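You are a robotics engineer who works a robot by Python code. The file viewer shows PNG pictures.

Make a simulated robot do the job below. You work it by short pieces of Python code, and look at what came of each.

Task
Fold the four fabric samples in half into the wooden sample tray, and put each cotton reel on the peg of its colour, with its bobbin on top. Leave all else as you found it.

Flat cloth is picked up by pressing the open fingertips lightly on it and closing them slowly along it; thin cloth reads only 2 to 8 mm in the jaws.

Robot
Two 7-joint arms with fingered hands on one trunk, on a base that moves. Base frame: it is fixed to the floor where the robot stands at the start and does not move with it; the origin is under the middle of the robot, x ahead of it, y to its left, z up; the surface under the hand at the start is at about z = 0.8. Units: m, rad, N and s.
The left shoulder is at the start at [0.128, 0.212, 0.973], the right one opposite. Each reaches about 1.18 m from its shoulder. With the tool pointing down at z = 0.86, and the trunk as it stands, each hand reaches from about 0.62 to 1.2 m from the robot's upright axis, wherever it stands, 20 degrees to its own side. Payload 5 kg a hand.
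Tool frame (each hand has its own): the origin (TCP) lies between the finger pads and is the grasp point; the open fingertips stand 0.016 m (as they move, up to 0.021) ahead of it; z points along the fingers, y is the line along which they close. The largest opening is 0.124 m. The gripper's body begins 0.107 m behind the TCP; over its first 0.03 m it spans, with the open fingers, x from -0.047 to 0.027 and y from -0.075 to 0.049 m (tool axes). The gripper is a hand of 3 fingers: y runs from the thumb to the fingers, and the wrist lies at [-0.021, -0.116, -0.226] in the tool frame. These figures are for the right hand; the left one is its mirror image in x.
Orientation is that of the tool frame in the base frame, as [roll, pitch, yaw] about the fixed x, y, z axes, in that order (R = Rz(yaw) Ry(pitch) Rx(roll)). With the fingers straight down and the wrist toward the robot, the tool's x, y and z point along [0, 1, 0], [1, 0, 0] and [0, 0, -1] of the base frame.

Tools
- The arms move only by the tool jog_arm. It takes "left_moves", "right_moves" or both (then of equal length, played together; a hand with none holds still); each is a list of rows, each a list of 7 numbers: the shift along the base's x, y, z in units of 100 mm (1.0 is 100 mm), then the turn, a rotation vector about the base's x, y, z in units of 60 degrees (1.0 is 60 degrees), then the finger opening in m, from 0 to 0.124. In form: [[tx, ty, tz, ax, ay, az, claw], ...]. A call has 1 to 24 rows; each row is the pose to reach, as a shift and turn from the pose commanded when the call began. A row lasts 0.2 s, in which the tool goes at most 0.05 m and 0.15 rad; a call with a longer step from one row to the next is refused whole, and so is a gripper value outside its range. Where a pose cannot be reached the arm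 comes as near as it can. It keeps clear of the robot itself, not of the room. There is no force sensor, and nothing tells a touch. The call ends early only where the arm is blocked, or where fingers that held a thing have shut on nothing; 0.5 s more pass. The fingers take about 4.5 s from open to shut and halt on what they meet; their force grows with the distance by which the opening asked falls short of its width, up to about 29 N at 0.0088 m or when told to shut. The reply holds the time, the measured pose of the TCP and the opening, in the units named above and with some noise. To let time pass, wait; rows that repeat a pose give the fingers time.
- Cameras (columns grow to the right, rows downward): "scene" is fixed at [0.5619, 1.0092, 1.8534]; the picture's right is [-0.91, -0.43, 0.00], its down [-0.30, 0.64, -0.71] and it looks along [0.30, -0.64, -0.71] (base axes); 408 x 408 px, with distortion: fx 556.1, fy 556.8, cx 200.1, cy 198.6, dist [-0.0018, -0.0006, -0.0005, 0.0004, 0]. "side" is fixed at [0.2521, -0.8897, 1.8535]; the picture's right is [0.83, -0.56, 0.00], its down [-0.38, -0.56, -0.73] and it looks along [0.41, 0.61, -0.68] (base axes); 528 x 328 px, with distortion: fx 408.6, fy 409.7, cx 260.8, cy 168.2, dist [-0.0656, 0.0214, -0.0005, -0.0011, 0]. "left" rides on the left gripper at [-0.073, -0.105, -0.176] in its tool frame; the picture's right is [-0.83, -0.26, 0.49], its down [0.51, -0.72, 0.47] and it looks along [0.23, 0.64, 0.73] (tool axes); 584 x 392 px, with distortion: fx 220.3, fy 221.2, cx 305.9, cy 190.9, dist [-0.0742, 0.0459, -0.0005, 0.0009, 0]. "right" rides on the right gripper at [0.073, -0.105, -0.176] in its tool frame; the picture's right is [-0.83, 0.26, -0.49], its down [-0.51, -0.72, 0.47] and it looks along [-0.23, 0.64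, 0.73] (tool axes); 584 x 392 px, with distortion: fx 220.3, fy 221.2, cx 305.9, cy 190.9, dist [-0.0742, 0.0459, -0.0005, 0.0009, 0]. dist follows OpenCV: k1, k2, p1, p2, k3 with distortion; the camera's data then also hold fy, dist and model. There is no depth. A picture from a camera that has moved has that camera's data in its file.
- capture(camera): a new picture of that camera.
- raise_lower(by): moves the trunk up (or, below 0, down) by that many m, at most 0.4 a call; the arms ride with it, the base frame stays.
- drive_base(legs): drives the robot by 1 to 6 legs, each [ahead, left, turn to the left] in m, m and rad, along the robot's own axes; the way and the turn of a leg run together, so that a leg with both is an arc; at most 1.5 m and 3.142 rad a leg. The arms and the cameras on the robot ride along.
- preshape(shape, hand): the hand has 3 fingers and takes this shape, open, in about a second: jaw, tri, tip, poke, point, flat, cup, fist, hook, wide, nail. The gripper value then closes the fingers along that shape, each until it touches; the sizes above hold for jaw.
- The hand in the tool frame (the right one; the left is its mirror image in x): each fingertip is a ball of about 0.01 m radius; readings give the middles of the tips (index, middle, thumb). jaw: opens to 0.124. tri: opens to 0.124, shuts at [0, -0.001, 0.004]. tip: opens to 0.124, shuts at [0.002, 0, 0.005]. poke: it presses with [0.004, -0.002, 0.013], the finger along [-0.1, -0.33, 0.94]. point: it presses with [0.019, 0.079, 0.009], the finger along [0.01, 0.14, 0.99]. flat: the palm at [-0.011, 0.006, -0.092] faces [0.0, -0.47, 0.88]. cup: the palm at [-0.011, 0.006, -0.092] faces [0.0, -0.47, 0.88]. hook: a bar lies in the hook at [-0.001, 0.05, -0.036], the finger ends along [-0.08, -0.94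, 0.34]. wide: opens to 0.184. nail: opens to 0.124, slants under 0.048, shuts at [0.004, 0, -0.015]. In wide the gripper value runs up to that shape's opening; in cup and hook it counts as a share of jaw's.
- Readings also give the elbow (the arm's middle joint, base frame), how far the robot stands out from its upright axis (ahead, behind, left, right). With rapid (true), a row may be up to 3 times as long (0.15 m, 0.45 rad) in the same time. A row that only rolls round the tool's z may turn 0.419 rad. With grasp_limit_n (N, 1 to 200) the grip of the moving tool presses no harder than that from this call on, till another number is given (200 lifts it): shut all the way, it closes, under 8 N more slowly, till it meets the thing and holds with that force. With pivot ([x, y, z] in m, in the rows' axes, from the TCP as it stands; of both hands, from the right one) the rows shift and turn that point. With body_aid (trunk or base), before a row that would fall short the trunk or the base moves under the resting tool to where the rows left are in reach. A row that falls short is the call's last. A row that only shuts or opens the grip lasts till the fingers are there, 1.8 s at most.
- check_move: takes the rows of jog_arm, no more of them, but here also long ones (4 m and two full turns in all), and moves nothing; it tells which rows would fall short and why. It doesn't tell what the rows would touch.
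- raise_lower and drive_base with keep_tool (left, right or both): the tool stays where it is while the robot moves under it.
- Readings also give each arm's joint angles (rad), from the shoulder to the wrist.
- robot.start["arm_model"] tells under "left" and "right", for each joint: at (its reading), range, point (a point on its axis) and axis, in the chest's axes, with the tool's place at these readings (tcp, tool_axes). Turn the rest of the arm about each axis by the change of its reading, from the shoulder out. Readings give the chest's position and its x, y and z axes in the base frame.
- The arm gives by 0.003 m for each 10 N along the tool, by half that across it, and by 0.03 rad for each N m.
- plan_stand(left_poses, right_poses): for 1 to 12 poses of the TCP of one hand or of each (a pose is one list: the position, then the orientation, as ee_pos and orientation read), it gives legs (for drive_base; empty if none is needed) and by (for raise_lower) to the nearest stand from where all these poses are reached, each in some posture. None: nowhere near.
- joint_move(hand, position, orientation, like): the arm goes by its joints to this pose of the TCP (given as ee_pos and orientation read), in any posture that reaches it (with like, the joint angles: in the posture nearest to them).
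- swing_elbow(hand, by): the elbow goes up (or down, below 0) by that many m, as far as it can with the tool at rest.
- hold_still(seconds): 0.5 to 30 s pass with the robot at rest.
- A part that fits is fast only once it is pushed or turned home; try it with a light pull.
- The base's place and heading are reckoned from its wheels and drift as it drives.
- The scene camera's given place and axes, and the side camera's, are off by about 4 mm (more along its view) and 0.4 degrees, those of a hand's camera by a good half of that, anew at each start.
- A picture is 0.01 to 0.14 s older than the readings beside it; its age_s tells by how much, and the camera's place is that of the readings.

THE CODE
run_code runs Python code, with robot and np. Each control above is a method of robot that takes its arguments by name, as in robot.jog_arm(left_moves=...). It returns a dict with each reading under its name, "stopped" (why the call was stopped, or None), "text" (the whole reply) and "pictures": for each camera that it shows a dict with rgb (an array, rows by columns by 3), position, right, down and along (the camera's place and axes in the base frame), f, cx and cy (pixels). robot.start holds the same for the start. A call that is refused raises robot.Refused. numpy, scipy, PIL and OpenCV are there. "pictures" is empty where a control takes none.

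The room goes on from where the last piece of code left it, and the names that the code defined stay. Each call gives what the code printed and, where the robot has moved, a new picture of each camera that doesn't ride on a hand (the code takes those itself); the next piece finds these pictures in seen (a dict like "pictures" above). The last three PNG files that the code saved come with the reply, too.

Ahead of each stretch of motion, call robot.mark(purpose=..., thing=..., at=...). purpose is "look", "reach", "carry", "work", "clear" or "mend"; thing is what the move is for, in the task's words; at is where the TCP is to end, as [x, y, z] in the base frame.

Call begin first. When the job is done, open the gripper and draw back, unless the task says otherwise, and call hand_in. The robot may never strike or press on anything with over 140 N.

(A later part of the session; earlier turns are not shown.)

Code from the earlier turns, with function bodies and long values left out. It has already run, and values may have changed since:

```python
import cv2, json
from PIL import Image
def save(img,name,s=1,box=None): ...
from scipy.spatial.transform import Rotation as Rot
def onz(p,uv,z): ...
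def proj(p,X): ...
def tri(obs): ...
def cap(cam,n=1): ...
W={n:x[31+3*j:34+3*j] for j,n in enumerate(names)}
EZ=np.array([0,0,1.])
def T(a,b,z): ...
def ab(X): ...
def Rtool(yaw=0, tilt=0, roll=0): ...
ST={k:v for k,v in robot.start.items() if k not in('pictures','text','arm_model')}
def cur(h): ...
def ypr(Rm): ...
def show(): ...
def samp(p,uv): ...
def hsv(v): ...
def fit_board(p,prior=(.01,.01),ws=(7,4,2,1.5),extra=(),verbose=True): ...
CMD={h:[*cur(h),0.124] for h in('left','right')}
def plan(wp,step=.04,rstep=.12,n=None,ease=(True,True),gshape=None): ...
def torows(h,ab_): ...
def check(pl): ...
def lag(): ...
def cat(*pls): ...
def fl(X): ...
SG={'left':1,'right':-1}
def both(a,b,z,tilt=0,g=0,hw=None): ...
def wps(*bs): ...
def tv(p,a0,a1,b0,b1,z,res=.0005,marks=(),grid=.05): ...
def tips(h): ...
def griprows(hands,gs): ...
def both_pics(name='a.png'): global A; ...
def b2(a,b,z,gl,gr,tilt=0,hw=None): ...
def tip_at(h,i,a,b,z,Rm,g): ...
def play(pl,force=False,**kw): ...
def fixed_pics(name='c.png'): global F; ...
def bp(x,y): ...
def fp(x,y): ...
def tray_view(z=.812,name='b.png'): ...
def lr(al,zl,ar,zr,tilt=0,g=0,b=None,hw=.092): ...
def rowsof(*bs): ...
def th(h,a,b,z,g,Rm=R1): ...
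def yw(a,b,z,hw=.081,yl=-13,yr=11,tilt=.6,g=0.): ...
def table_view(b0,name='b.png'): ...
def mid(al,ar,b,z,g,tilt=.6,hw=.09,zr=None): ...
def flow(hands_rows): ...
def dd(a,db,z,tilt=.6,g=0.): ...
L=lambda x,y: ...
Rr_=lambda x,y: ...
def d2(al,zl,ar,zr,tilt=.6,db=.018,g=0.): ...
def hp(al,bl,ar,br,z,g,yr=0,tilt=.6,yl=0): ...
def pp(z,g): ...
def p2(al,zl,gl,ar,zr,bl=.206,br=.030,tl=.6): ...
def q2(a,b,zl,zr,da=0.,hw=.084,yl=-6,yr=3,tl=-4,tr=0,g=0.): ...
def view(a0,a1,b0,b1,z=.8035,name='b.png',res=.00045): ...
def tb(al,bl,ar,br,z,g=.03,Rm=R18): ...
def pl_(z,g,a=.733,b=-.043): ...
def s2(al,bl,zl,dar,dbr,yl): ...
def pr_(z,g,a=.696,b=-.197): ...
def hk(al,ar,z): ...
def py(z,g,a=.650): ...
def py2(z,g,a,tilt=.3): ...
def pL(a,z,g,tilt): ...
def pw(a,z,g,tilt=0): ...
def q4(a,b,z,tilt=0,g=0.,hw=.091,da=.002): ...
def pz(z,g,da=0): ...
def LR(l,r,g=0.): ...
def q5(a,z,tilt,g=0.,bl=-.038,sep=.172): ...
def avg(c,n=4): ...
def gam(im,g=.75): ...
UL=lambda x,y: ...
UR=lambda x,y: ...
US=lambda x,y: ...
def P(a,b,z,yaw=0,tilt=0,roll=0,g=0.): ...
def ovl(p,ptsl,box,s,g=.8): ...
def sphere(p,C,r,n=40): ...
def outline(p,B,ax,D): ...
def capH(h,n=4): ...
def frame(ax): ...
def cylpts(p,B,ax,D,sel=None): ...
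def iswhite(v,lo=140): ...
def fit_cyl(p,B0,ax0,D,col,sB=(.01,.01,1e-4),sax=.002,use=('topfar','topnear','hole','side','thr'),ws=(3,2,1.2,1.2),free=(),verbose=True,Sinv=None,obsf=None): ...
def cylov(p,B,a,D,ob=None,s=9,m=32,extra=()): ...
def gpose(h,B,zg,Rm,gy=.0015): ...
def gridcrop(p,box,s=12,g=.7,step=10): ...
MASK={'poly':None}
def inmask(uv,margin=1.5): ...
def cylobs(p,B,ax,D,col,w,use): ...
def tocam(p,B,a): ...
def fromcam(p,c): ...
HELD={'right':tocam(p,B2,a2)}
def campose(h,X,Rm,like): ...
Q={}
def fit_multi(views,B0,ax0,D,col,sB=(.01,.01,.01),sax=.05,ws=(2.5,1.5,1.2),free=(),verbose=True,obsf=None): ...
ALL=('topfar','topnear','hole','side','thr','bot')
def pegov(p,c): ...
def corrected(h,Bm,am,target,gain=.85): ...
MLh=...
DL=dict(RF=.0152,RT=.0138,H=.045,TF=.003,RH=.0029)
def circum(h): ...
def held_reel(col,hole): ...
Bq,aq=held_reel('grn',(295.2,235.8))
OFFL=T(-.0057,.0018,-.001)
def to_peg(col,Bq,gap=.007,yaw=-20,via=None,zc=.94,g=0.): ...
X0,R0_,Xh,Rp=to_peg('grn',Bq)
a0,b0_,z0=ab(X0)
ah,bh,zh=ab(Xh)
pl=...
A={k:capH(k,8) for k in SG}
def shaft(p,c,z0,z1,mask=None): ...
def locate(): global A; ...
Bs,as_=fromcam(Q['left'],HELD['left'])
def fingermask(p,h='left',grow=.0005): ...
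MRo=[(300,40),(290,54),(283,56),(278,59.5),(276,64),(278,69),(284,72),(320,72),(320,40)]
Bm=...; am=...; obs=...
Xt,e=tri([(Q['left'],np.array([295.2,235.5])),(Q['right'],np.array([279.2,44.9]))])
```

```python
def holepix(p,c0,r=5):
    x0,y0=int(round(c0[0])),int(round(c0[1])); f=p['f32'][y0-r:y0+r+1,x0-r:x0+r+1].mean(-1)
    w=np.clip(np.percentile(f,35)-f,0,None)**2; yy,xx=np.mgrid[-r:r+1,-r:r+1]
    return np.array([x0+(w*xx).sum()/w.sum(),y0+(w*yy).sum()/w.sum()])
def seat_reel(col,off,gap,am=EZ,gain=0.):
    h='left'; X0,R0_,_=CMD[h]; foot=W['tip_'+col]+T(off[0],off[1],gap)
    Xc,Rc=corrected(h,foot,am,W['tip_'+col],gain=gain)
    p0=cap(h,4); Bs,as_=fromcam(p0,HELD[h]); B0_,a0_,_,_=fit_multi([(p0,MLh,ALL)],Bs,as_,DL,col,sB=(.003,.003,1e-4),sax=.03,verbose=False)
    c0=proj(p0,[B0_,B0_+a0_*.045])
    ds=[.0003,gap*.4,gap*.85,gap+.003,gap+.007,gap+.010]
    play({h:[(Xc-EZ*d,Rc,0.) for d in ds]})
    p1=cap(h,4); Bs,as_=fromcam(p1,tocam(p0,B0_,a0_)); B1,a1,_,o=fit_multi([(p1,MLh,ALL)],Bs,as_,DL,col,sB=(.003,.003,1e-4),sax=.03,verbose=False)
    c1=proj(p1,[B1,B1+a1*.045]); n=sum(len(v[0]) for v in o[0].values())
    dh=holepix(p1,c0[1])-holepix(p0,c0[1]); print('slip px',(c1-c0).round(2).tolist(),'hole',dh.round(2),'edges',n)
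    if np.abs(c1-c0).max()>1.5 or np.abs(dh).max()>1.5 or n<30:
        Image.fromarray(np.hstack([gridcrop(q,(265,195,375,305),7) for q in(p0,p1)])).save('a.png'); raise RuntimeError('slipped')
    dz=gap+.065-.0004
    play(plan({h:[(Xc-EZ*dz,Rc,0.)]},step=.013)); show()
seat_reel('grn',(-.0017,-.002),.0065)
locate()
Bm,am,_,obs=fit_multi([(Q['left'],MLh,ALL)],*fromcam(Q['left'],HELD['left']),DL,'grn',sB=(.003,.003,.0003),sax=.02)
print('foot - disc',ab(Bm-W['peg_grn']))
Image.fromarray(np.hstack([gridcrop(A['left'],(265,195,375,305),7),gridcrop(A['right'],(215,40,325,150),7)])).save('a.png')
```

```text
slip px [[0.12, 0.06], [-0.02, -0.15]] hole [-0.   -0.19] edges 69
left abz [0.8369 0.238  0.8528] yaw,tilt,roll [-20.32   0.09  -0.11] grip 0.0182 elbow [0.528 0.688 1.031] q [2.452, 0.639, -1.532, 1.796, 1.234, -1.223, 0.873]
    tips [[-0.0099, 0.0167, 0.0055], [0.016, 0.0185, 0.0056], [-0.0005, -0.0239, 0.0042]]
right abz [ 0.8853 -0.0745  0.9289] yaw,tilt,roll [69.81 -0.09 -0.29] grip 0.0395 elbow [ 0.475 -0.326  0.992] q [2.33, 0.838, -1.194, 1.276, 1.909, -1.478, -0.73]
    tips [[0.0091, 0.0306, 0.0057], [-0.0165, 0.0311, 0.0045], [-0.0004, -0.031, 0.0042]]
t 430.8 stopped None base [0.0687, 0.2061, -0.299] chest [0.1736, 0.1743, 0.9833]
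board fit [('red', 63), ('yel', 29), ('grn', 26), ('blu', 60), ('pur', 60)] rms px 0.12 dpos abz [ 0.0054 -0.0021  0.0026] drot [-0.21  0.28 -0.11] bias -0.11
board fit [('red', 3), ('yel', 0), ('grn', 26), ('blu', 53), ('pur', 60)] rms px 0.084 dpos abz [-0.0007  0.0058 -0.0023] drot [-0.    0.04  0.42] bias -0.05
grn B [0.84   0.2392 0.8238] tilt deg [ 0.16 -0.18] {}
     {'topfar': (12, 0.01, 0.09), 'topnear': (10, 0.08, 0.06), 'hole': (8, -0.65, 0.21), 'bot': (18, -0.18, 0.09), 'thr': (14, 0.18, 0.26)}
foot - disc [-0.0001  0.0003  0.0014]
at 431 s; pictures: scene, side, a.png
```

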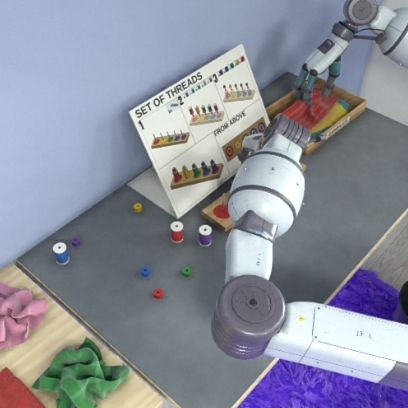

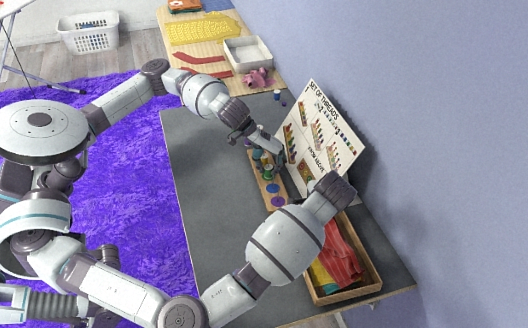

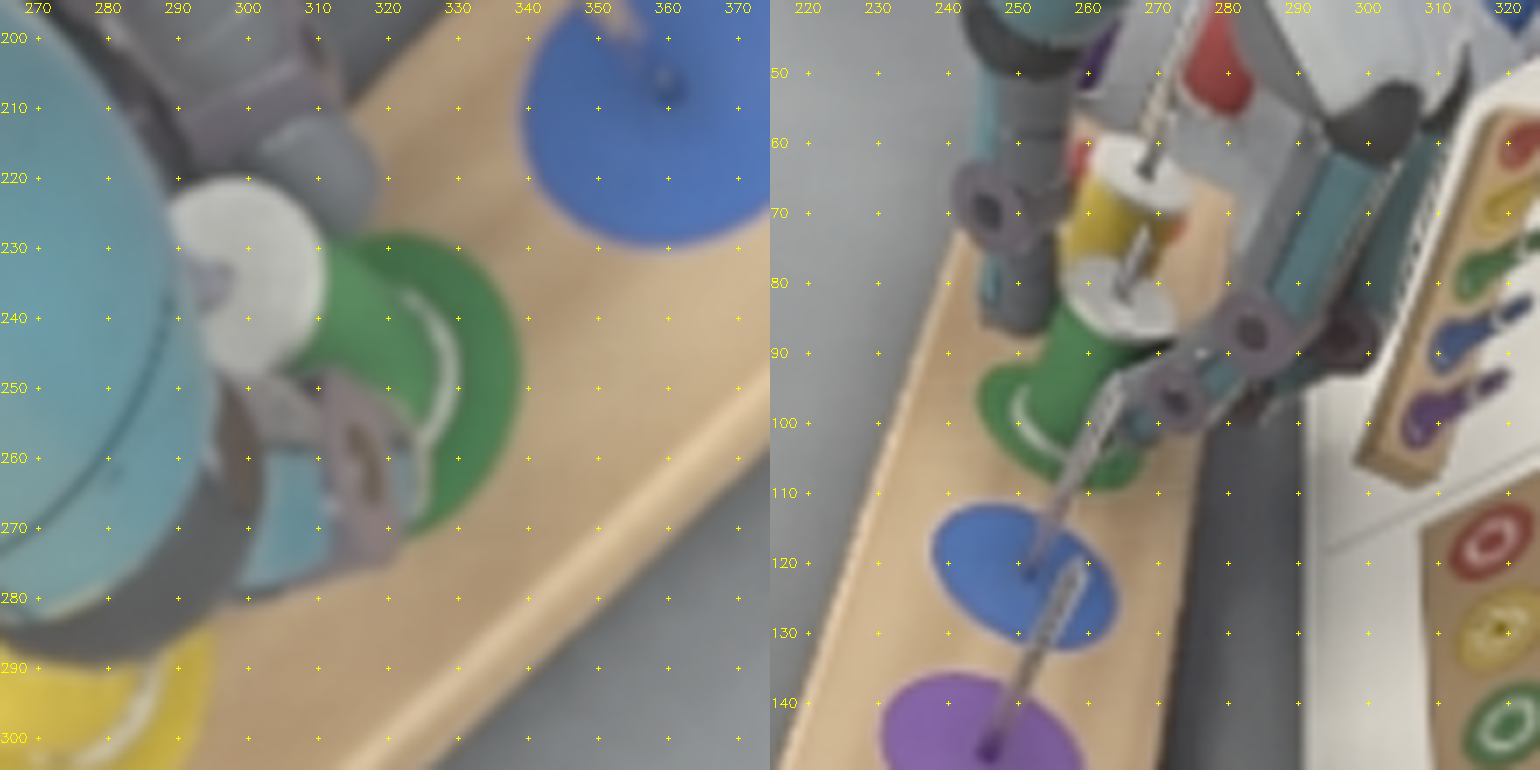

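```python
TOLD={'red':T(.8783,.4996,.8025),'pur':T(.8193,.4623,.8025)}
def release(thing,g=.042):
    X0,R0_,_=CMD['left']; robot.mark(purpose="clear",thing=thing,at=(X0+EZ*.05).tolist())
    play({'left':[(X0,R0_,g)]}); print('open',ST['left_grip_width'])
def fetch_reel(name,B,yaw=-20,g=.045,tilt=0):
    X0,R0_,_=CMD['left']; Rg=Rtool(yaw,tilt); Xg=gpose('left',B,.027,Rg,gy=-.002)+EZ*.001
    robot.mark(purpose="reach",thing=name,at=Xg.tolist())
    a0,b0_,z0=ab(X0); ag,bg,zg=ab(Xg); d=np.array([ag-a0,bg-b0_]); d/=np.linalg.norm(d)
    w=[(X0+EZ*.032,R0_,g),(T(a0+.018*d[0],b0_+.018*d[1],.912),R0_,g),(T(ag-.05*d[0],bg-.05*d[1],.908),Rg,g),(T(ag-.004*d[0],bg-.004*d[1],.878),Rg,g),(Xg+EZ*.02,Rg,g),(Xg,Rg,g)]
    pl=plan({'left':w},step=.033)
    # the last 4 cm slowly
    pl['left']+=[(Xg,Rg,0.)]
    print([ab(r[0]).round(3).tolist() for r in pl['left']])
    play(pl,grasp_limit_n=6); show()
    A['left']=cap('left',8)
release('green cotton reel')
fetch_reel('red cotton reel',TOLD['red'])
hp=holepix(A['left'],(295,236)); print(hp)
Bq,aq=held_reel('red',hp)
```

```text
open 0.0409
[[0.837, 0.238, 0.869], [0.838, 0.24, 0.894], [0.841, 0.263, 0.912], [0.846, 0.294, 0.912], [0.852, 0.325, 0.911], [0.857, 0.357, 0.911], [0.862, 0.388, 0.91], [0.867, 0.419, 0.909], [0.872, 0.45, 0.908], [0.876, 0.479, 0.894], [0.879, 0.495, 0.868], [0.879, 0.496, 0.846], [0.879, 0.496, 0.835], [0.879, 0.496, 0.835]]
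left abz [0.8786 0.4959 0.8328] yaw,tilt,roll [-20.32   0.21  -0.23] grip 0.0227 elbow [0.419 0.81  0.997] q [2.379, 0.988, -1.496, 1.684, 1.401, -1.094, 0.386]
    tips [[-0.0082, 0.0221, 0.0053], [0.0148, 0.0204, 0.0051], [-0.0002, -0.0213, 0.0029]]
right abz [ 0.8853 -0.0745  0.9289] yaw,tilt,roll [69.81 -0.09 -0.29] grip 0.0395 elbow [ 0.475 -0.326  0.993] q [2.327, 0.838, -1.194, 1.276, 1.909, -1.477, -0.731]
    tips [[0.0091, 0.0306, 0.0057], [-0.0165, 0.0311, 0.0045], [-0.0004, -0.031, 0.0042]]
t 436.7 stopped None base [0.0687, 0.2061, -0.299] chest [0.1733, 0.1745, 0.9849]
[294.5538 232.5852]
red B [0.8782 0.4985 0.8025] tilt deg [ 1.34 -0.18] {}
     {'topfar': (14, 0.04, 0.09), 'topnear': (12, 0.02, 0.14), 'hole': (11, -0.02, 0.07), 'bot': (19, -0.04, 0.14), 'thr': (15, 0.11, 0.24), 'side': (11, -0.11, 0.1)}
in tool [ 0.0025 -0.0007  0.0033] tips circle (array([0.0018, 0.0015]), np.float64(0.022904725322577518))
at 437 s; pictures: scene, side, a.png
```

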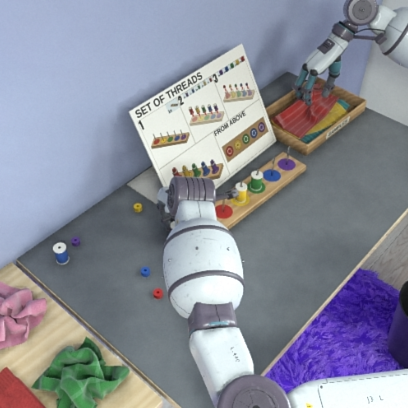

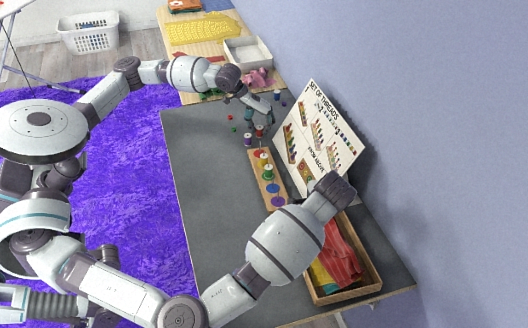

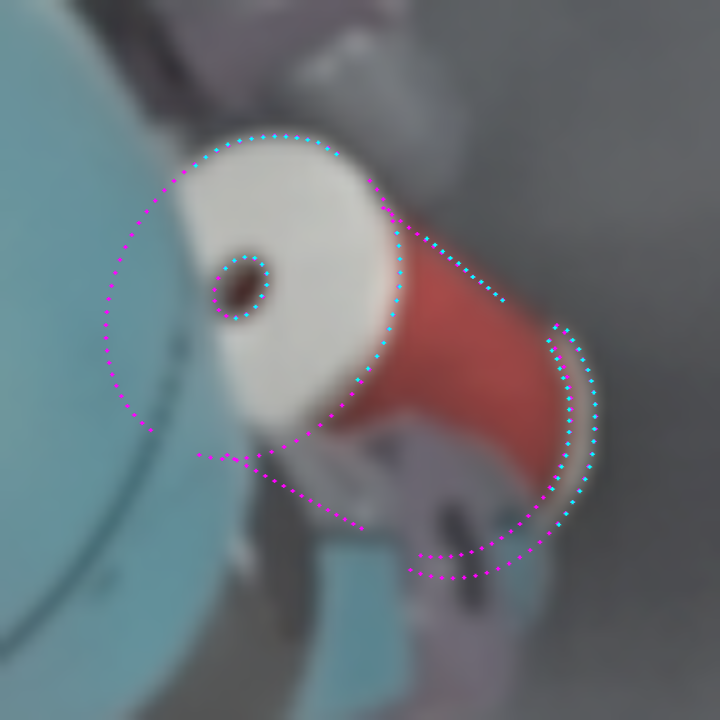

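```python
MLh0=list(MLh)
def setmask():
    global MLh
    t=np.array(ST['left_fingertips'][2]); q=campose('left',np.zeros(3),np.eye(3),A['left'])
    d=proj(q,np.array([-.0004,t[1],.004]))-proj(q,np.array([-.0004,-.024,.004]))
    MLh=[(x_+d[0],y_+d[1]) if 5<=i<=11 else (x_,y_) for i,(x_,y_) in enumerate(MLh0)]
setmask()
Bq,aq=held_reel('red',hp); HELD['left']=tocam(A['left'],Bq,aq)
OFFL=T(-.0044,.0036,-.001)
def carry_reel(col,name,Bq,aq,yaw=-20,pre=()):
    X0,R0_,_=CMD['left']; Xr=cur('left')[0]; Bt=R0_.T@(Bq-Xr)
    Rup=Rot.from_rotvec(np.cross(aq,EZ)*.6).as_matrix()
    Rp=Rtool(yaw)@Rtool(ypr(R0_)[0]).T@Rup@R0_
    Xh=W['tip_'+col]+OFFL+EZ*.009-Rp@Bt
    robot.mark(purpose="carry",thing=name,at=(Xh-EZ*.072).tolist())
    a0,b0_,z0=ab(X0); ah,bh,zh=ab(Xh); d=np.array([ah-a0,bh-b0_]); L=np.linalg.norm(d); d/=L
    w=[(X0+EZ*.035,R0_,0)]+(list(pre) or [(T(a0+.014*d[0],b0_+.014*d[1],.905),R0_,0),(T(a0+.05*d[0],b0_+.05*d[1],zh+.008),Rp,0)])
    if L>.11: w+=[(T(ah-.035*d[0],bh-.035*d[1],zh+.009),Rp,0)]
    w+=[(Xh,Rp,0)]
    pl=plan({'left':w},step=.033); print(len(pl['left']),'rows')
    play(pl); show(); locate()
    Bs,as_=fromcam(Q['left'],HELD['left'])
    B1,a1,_,o1=fit_multi([(Q['left'],MLh,ALL)],Bs,as_,DL,col,sB=(.003,.003,1e-4),sax=.02)
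    print('left alone',ab(B1-W['tip_'+col]))
    c=proj(Q['right'],B1+a1*.02).round().astype(int)
    Image.fromarray(np.hstack([cylov(Q['left'],B1,a1,DL,o1[0],s=10,m=40,extra=pegov(Q['left'],col)),gridcrop(Q['right'],(c[0]-25,max(c[1]-25,0),c[0]+25,max(c[1]-25,0)+50),16)])).save('b.png')
    return B1,a1
B1,a1=carry_reel('red','red cotton reel',Bq,aq)
Image.fromarray(cylov(Q['right'],B1,a1,DL,None,s=14,m=30,extra=pegov(Q['right'],'red'))).save('c.png')
```

```text
red B [0.8782 0.4985 0.8025] tilt deg [ 1.34 -0.18] {}
     {'topfar': (14, 0.04, 0.09), 'topnear': (12, 0.02, 0.14), 'hole': (11, -0.02, 0.07), 'bot': (19, -0.04, 0.15), 'thr': (15, 0.11, 0.24), 'side': (11, -0.11, 0.1)}
in tool [ 0.0025 -0.0007  0.0033] tips circle (array([0.0018, 0.0015]), np.float64(0.022904725322577518))
8 rows
left abz [0.8415 0.3675 0.9236] yaw,tilt,roll [-20.32   0.89   0.11] grip 0.0206 elbow [0.464 0.763 1.047] q [2.499, 0.84, -1.47, 1.785, 1.374, -1.244, 0.637]
    tips [[-0.0082, 0.0221, 0.0053], [0.0161, 0.0199, 0.0053], [-0.001, -0.0212, 0.0032]]
right abz [ 0.8851 -0.0746  0.9292] yaw,tilt,roll [69.81 -0.09 -0.29] grip 0.0395 elbow [ 0.475 -0.326  0.995] q [2.321, 0.838, -1.196, 1.274, 1.908, -1.473, -0.733]
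    tips [[0.0091, 0.0306, 0.0057], [-0.0165, 0.0311, 0.0045], [-0.0004, -0.031, 0.0042]]
t 438.8 stopped None base [0.0687, 0.2061, -0.299] chest [0.1723, 0.1749, 0.9876]
board fit [('red', 55), ('yel', 45), ('grn', 46), ('blu', 60), ('pur', 61)] rms px 0.114 dpos abz [ 0.0059 -0.0018  0.0026] drot [-0.19  0.29 -0.09] bias -0.13
board fit [('red', 20), ('yel', 20), ('grn', 25), ('blu', 53), ('pur', 60)] rms px 0.14 dpos abz [-0.0007  0.0056 -0.0019] drot [-0.05  0.06  0.41] bias -0.05
red B [0.8467 0.3666 0.8953] tilt deg [0.34 0.5 ] {}
     {'topfar': (9, 0.07, 0.14), 'topnear': (11, 0.04, 0.17), 'hole': (12, -0.01, 0.13), 'bot': (19, -0.13, 0.11), 'thr': (14, 0.23, 0.19), 'side': (12, -0.11, 0.34)}
left alone [ 0.0001 -0.0001  0.0079]
at 439 s; pictures: scene, side, a.png, b.png, c.png
```

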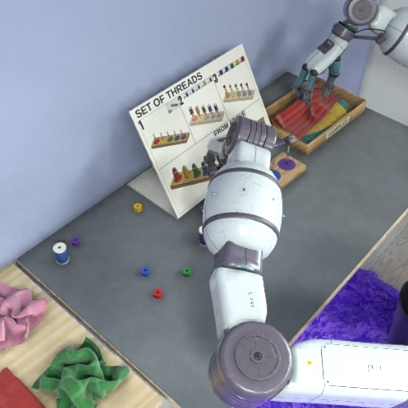

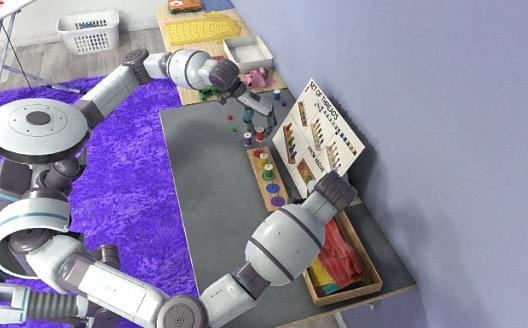

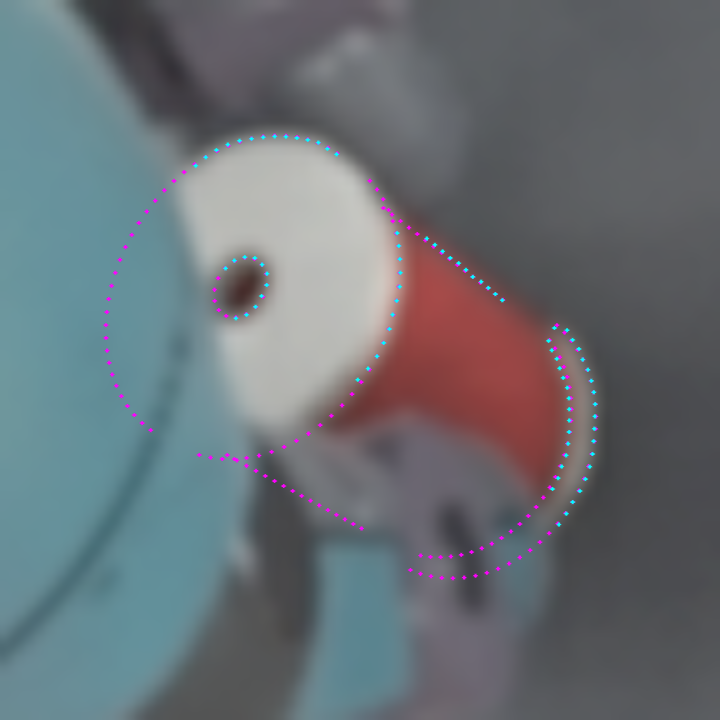

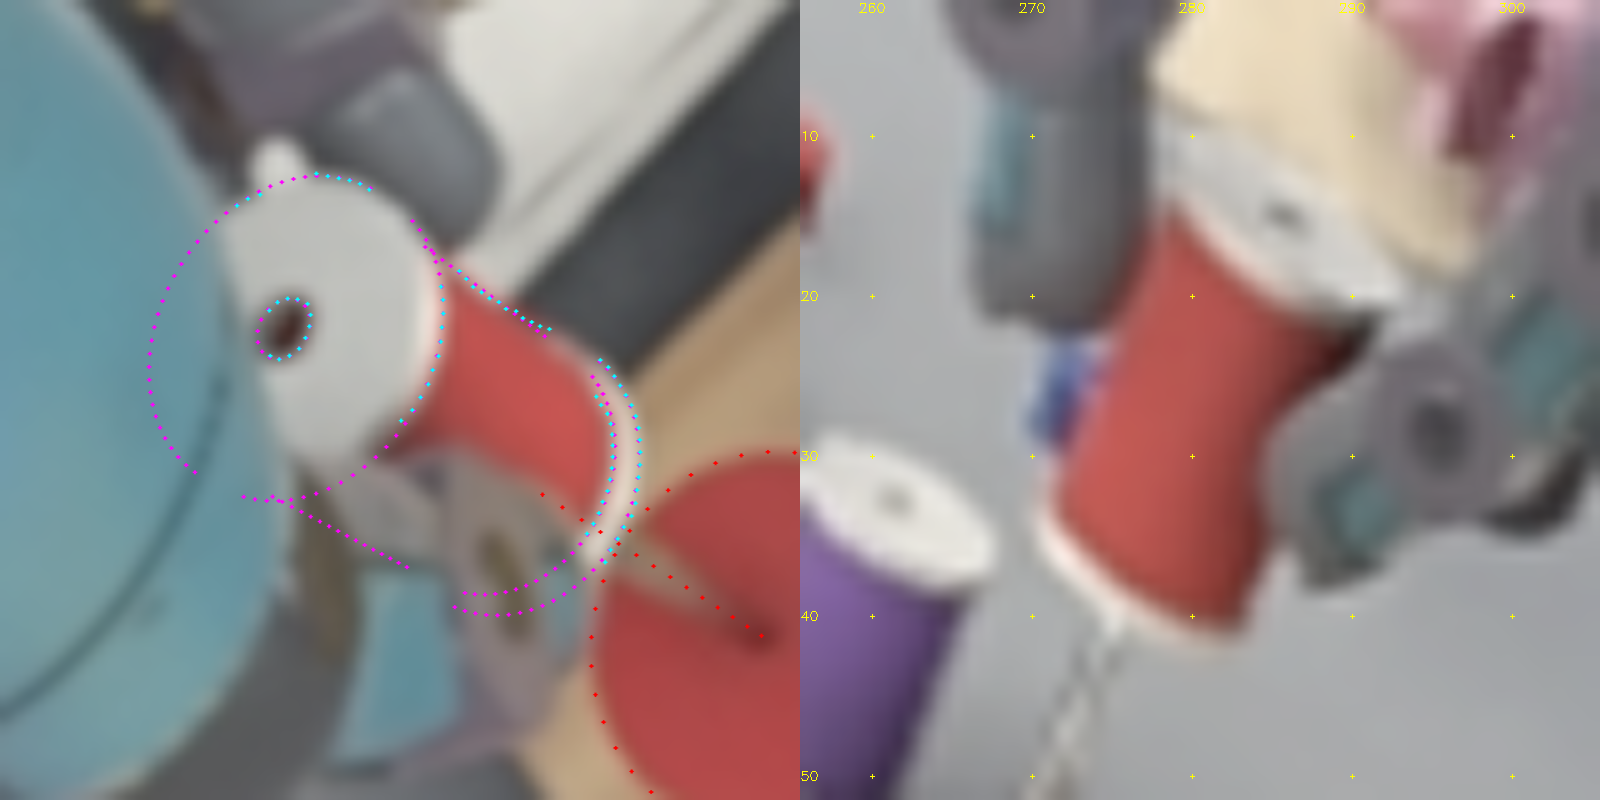

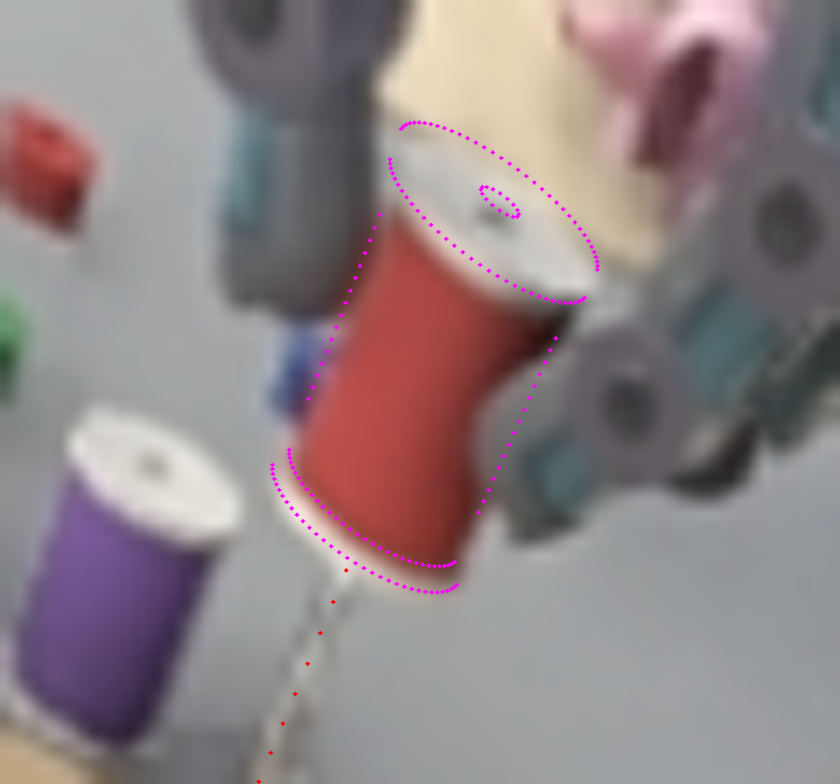

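```python
HELD['left']=tocam(Q['left'],B1,a1)
seat_reel('red',(.0005,0.),.0072)
p=cap('left',4)
Image.fromarray(np.hstack([gridcrop(p,(265,195,375,305),6),gridcrop(cap('right',3),(230,10,320,120),6)])).save('c.png')
```

```text
slip px [[0.37, -0.21], [-0.45, 0.04]] hole [-0.49  0.15] edges 78
left abz [0.841  0.3675 0.852 ] yaw,tilt,roll [-20.32   0.89   0.11] grip 0.0224 elbow [0.462 0.771 1.017] q [2.435, 0.864, -1.522, 1.834, 1.292, -1.161, 0.682]
    tips [[-0.0089, 0.0206, 0.0038], [0.0163, 0.019, 0.0044], [-0.0002, -0.0217, 0.0035]]
right abz [ 0.8853 -0.0747  0.929 ] yaw,tilt,roll [69.81 -0.09 -0.29] grip 0.0395 elbow [ 0.475 -0.326  0.993] q [2.328, 0.838, -1.194, 1.276, 1.909, -1.477, -0.731]
    tips [[0.0091, 0.0306, 0.0057], [-0.0165, 0.0311, 0.0045], [-0.0004, -0.031, 0.0042]]
t 442.3 stopped None base [0.0687, 0.2061, -0.299] chest [0.1731, 0.1744, 0.9844]
at 442 s; pictures: scene, side, c.png
```

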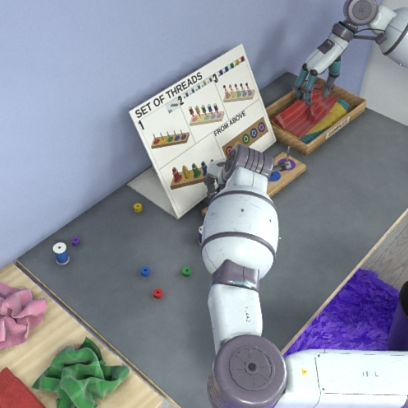

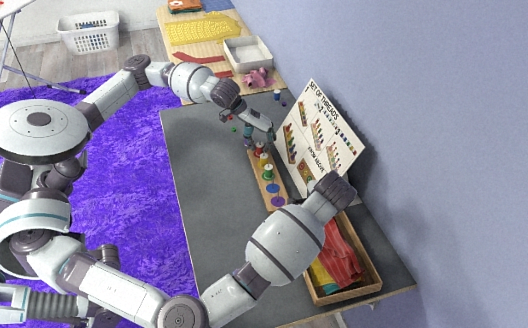

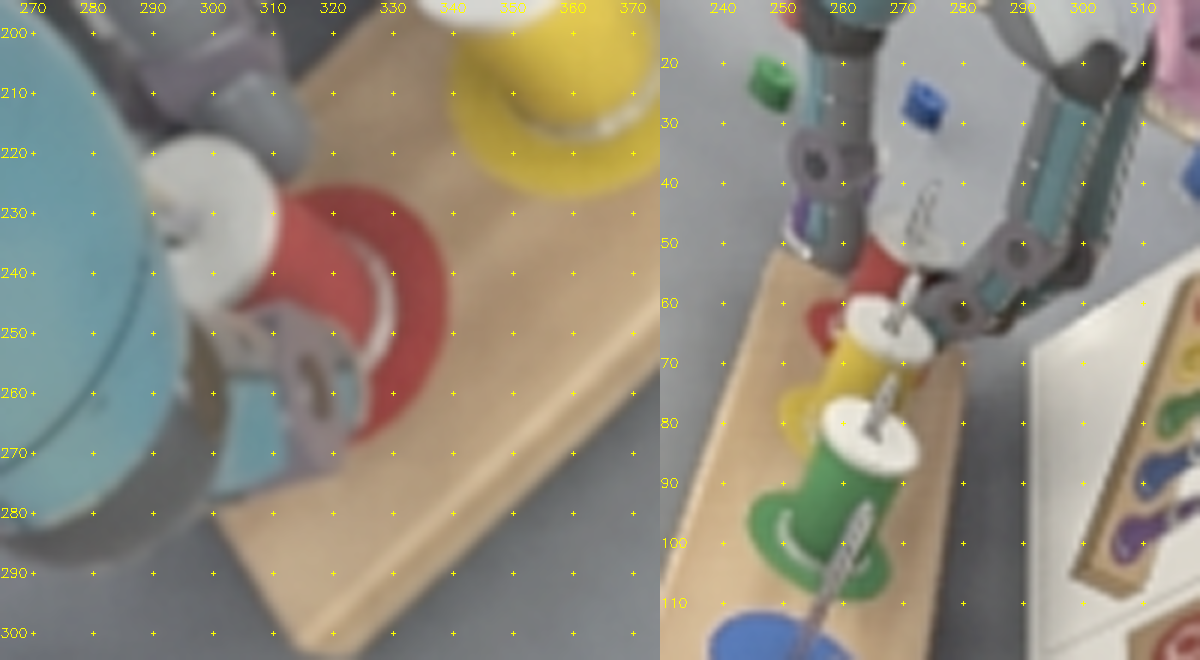

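```python
release('red cotton reel')
fetch_reel('purple cotton reel',TOLD['pur'])
setmask(); hp=holepix(A['left'],(295,234)); print(hp)
Bq,aq=held_reel('pur',hp); HELD['left']=tocam(A['left'],Bq,aq)
save(A['left']['rgb'],'b.png',2)
```

```text
open 0.0409
[[0.842, 0.368, 0.868], [0.841, 0.369, 0.892], [0.837, 0.388, 0.912], [0.83, 0.417, 0.906], [0.824, 0.443, 0.892], [0.82, 0.458, 0.867], [0.82, 0.459, 0.846], [0.82, 0.459, 0.835], [0.82, 0.459, 0.835]]
left abz [0.8197 0.4587 0.8327] yaw,tilt,roll [-20.32   0.32  -0.11] grip 0.0206 elbow [0.4   0.824 1.002] q [2.407, 1.035, -1.518, 1.876, 1.342, -1.119, 0.548]
    tips [[-0.0092, 0.0205, 0.0033], [0.0156, 0.0201, 0.0053], [-0.0009, -0.0219, 0.0047]]
right abz [ 0.8854 -0.0745  0.9288] yaw,tilt,roll [69.81 -0.09 -0.29] grip 0.0395 elbow [ 0.475 -0.326  0.993] q [2.327, 0.838, -1.194, 1.276, 1.909, -1.477, -0.731]
    tips [[0.0091, 0.0306, 0.0057], [-0.0165, 0.0311, 0.0045], [-0.0004, -0.031, 0.0042]]
t 447.3 stopped None base [0.0687, 0.2061, -0.299] chest [0.1732, 0.1744, 0.9846]
[295.9803 233.6716]
pur B [0.8191 0.461  0.8025] tilt deg [-0.58 -0.22] {}
     {'topfar': (13, 0.04, 0.07), 'topnear': (11, 0.08, 0.21), 'hole': (13, 0.01, 0.12), 'bot': (19, -0.14, 0.07), 'thr': (13, 0.23, 0.11), 'side': (10, -0.09, 0.14)}
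in tool [ 0.0017 -0.0016  0.0032] tips circle (array([0.0029, 0.0009]), np.float64(0.02306646317094531))
at 447 s; pictures: scene, side, a.png, b.png
```

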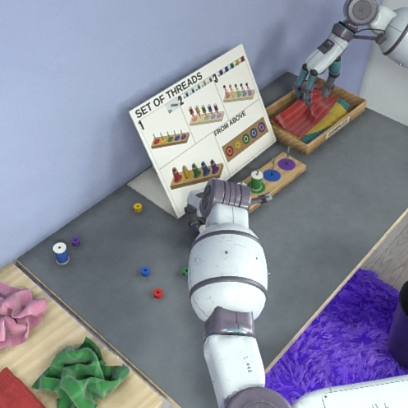

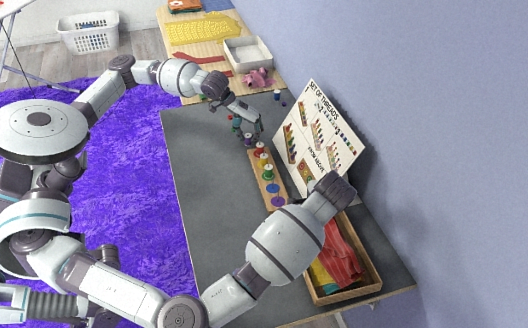

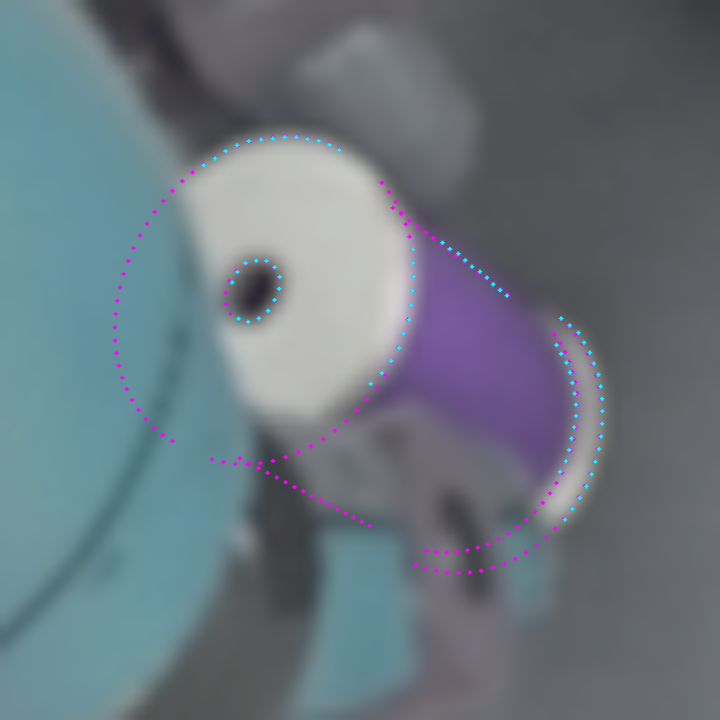

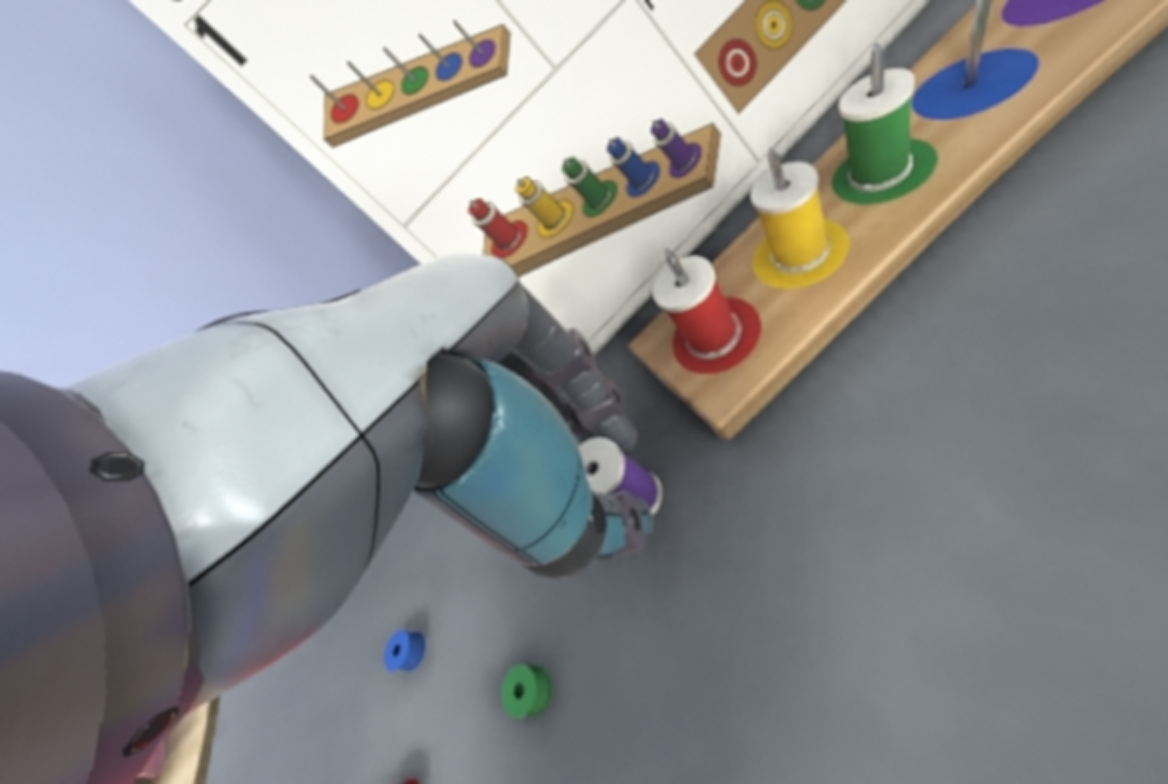

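```python
a0,b0_,z0=ab(CMD['left'][0]); Rk=CMD['left'][1]
B1,a1=carry_reel('pur','purple cotton reel',Bq,aq,pre=[(T(a0,b0_-.008,.912),Rk,0),(T(a0+.001,b0_-.04,.939),Rk,0)])
Image.fromarray(cylov(Q['right'],B1,a1,DL,None,s=12,m=38,extra=pegov(Q['right'],'pur'))).save('c.png')
```

```text
15 rows
left abz [0.8291 0.1121 0.9235] yaw,tilt,roll [-20.2   -0.21  -0.29] grip 0.0206 elbow [0.57  0.581 1.083] q [2.548, 0.393, -1.513, 1.651, 1.297, -1.312, 0.96]
    tips [[-0.0092, 0.0205, 0.0033], [0.0153, 0.0189, 0.0047], [-0.0009, -0.0219, 0.0047]]
right abz [ 0.8855 -0.0746  0.9289] yaw,tilt,roll [69.81 -0.09 -0.29] grip 0.0395 elbow [ 0.476 -0.326  0.993] q [2.328, 0.838, -1.194, 1.276, 1.909, -1.478, -0.73]
    tips [[0.0091, 0.0306, 0.0057], [-0.0165, 0.0311, 0.0045], [-0.0004, -0.031, 0.0042]]
t 450.8 stopped None base [0.0687, 0.2061, -0.299] chest [0.1734, 0.1742, 0.9839]
board fit [('red', 11), ('yel', 43), ('grn', 39), ('blu', 44), ('pur', 50)] rms px 0.153 dpos abz [ 0.0049 -0.002   0.003 ] drot [-0.29  0.4  -0.22] bias -0.15
board fit [('red', 0), ('yel', 0), ('grn', 0), ('blu', 42), ('pur', 60)] rms px 0.073 dpos abz [-0.0008  0.0056 -0.0018] drot [-0.02  0.08  0.36] bias -0.06
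pur B [0.8318 0.1096 0.8954] tilt deg [0.35 1.85] {}
     {'topfar': (13, 0.03, 0.1), 'topnear': (10, 0.05, 0.09), 'hole': (10, -0.02, 0.11), 'bot': (17, -0.13, 0.11), 'thr': (16, 0.13, 0.15), 'side': (9, -0.06, 0.11)}
left alone [-0.0018 -0.0015  0.008 ]
at 451 s; pictures: scene, side, b.png, c.png
```

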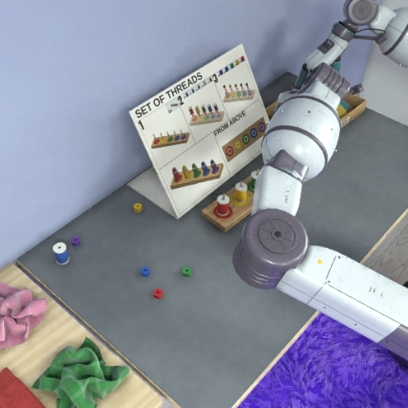

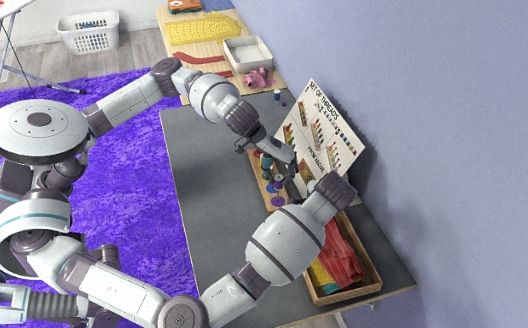

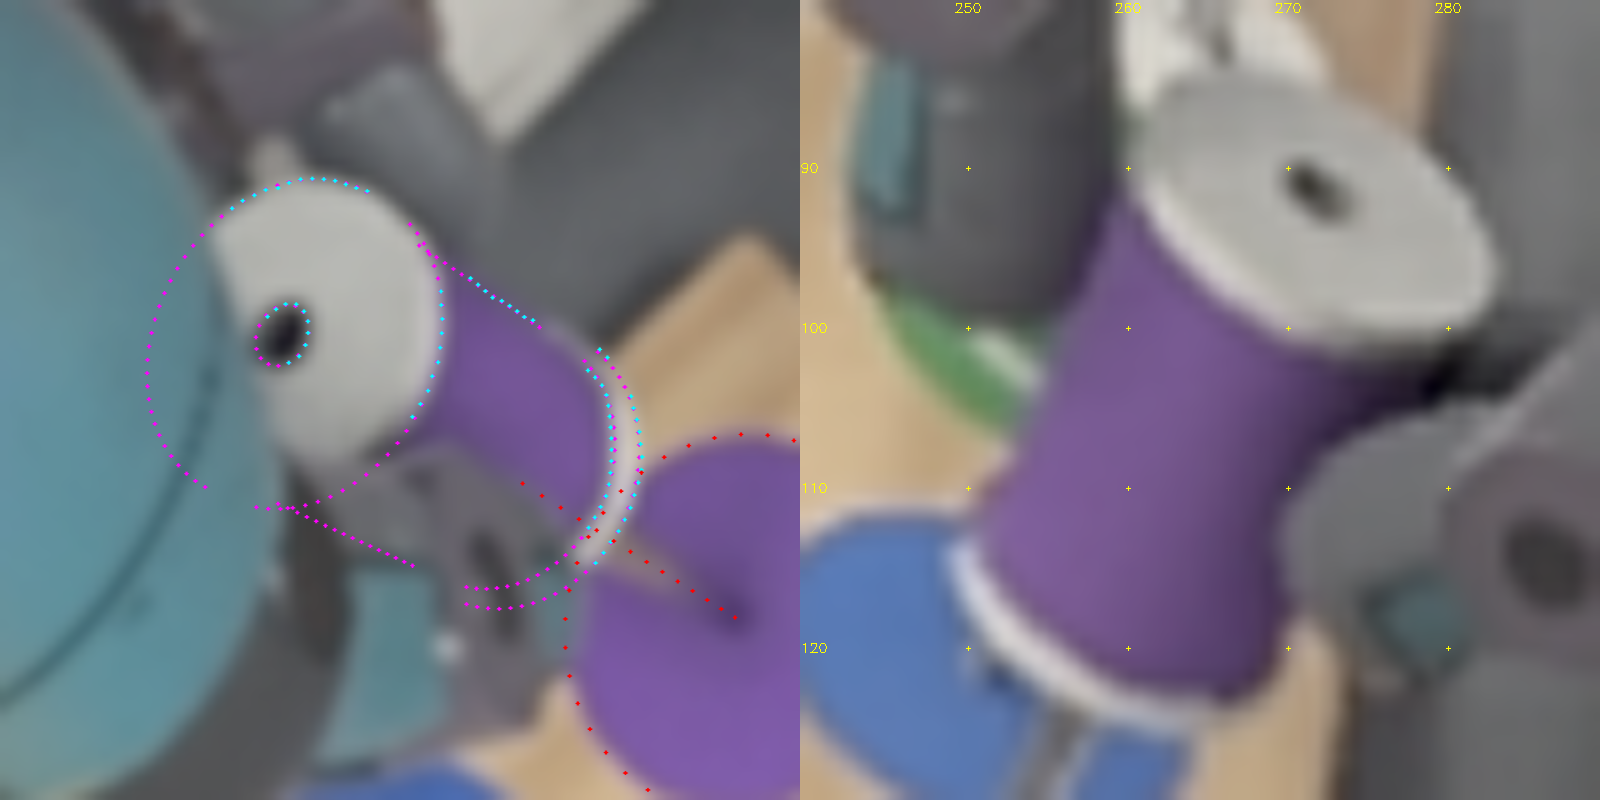

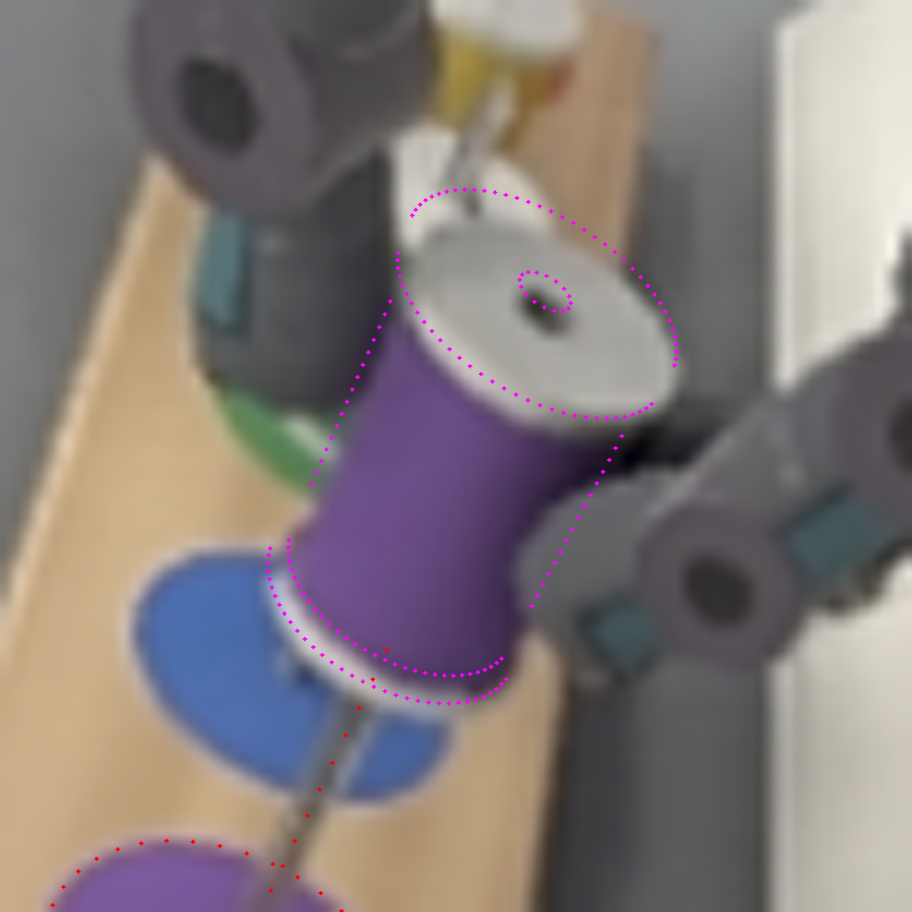

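```python
def idxmask(p,B,a):
    # the left index tip and its link as the right camera sees them
    X,Rm=cur('left'); sh=np.array(Q['left']['position'])-np.array(A['left']['position'])
    t=np.array(ST['left_fingertips'][0]); pts=[]
    for q in(t,t+[0,.02,-.012],t+[0,.04,-.04]): pts+=list(sphere(p,X+sh+Rm@q,.0105))
    return cv2.convexHull(np.array(pts,np.float32))[:,0].tolist()
def two_view(col,B1,a1):
    m=idxmask(Q['right'],B1,a1)
    Bm,am,_,obs=fit_multi([(Q['left'],MLh,ALL),(Q['right'],m,('topfar','topnear','hole','thr','bot'))],B1-EZ*.001,a1,DL,col,sB=(.004,.004,.004),sax=.03,ws=(3,2,1.2,1.2))
    print('foot - tip',ab(Bm-W['tip_'+col]))
    Image.fromarray(np.hstack([cylov(Q[k],Bm,am,DL,o,s=10,m=38,extra=pegov(Q[k],col)+([(np.array(m),(0,255,0))] if k=='right' else [])) for k,o in zip(('left','right'),obs)])).save('a.png')
    return Bm,am
Bm,am=two_view('pur',B1,a1)
Xt,e=tri([(Q['left'],holepix(A['left'],proj(Q['left'],B1+a1*.045))),(Q['right'],np.array([271.8,91.5]))]); print('top hole',ab(Xt-W['tip_pur']),e)
for k in SG: print(k,shaft(Q[k],'pur',.008,.045,MLh if k=='left' else None),shaft(Q[k],'blu',.008,.06,MLh if k=='left' else None))
```

```text
pur B [0.8331 0.1096 0.8929] tilt deg [0.7  2.03] {}
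     {'topfar': (13, -0.15, 0.14), 'topnear': (10, 0.15, 0.06), 'hole': (10, 0.16, 0.17), 'bot': (17, -0.08, 0.1), 'thr': (16, 0.22, 0.18), 'side': (10, -0.01, 0.16)}
     {'topfar': (16, 0.17, 0.2), 'topnear': (17, -0.08, 0.15), 'hole': (15, -0.04, 0.3), 'bot': (28, 0.01, 0.3), 'thr': (31, -0.18, 0.26)}
foot - tip [-0.0005 -0.0015  0.0055]
top hole [-0.0005  0.0004  0.0506] [array([0.3, 0.2]), array([ 0.2, -0.1])]
left (np.float64(1.4000000000000035), np.float64(0.001700875658735549), 30) None
right (np.float64(0.4000000000000026), np.float64(0.0006004630838873404), 30) (np.float64(2.5000000000000044), np.float64(0.004064396377416771), 30)
at 451 s; pictures: a.png
```

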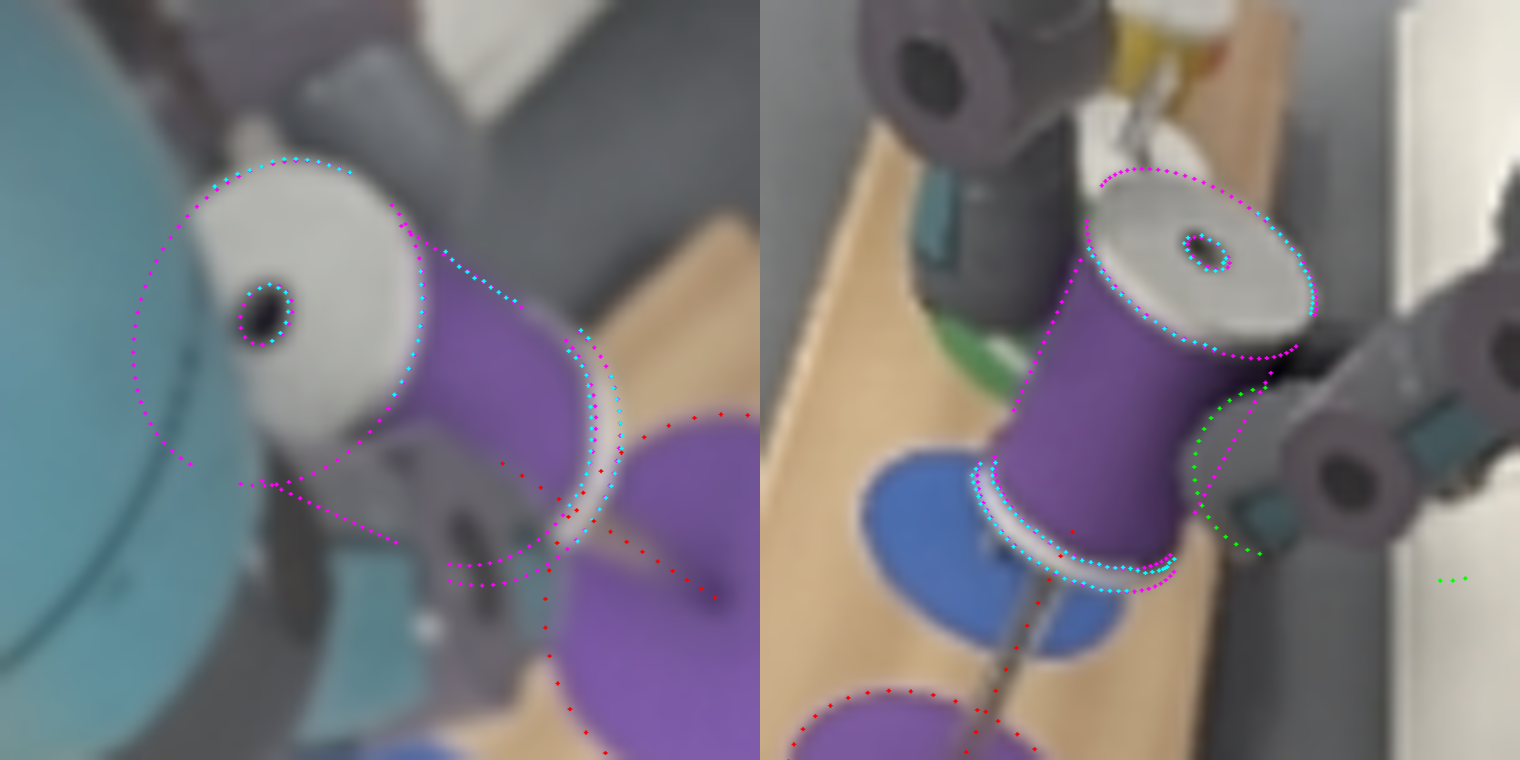

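```python
HELD['left']=tocam(Q['left'],Bm,am)
seat_reel('pur',(-.0006,-.0017),.0055,am,.8)
p=cap('left',4)
Image.fromarray(np.hstack([gridcrop(p,(265,195,375,305),6),gridcrop(cap('right',3),(215,70,305,180),6)])).save('c.png')
print({k:ab(v).round(4).tolist() for k,v in W.items() if k.startswith('bob') or k=='reel_blu'})
```

```text
slip px [[0.07, -0.24], [0.0, 0.02]] hole [0.01 0.05] edges 73
left abz [0.8297 0.1129 0.853 ] yaw,tilt,roll [-20.2   -0.21   1.2 ] grip 0.022 elbow [0.575 0.583 1.052] q [2.478, 0.398, -1.569, 1.696, 1.196, -1.271, 1.011]
    tips [[-0.0089, 0.0213, 0.0048], [0.0153, 0.0189, 0.0047], [-0.0018, -0.0217, 0.0029]]
right abz [ 0.8854 -0.0745  0.9288] yaw,tilt,roll [69.81 -0.09 -0.29] grip 0.0395 elbow [ 0.475 -0.326  0.993] q [2.327, 0.838, -1.194, 1.274, 1.909, -1.477, -0.731]
    tips [[0.0091, 0.0306, 0.0057], [-0.0165, 0.0311, 0.0045], [-0.0004, -0.031, 0.0042]]
t 453.9 stopped None base [0.0687, 0.2061, -0.299] chest [0.1731, 0.1745, 0.9851]
{'reel_blu': [1.0382, 0.7314, 0.8475], 'bob_grn': [0.7904, 0.5613, 0.8145], 'bob_blu': [0.862, 0.6262, 0.8145], 'bob_red': [0.797, 0.6493, 0.8145], 'bob_pur': [1.0545, 0.6777, 0.8145], 'bob_yel': [1.0269, 0.4956, 0.8145]}
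at 454 s; pictures: scene, side, c.png
```

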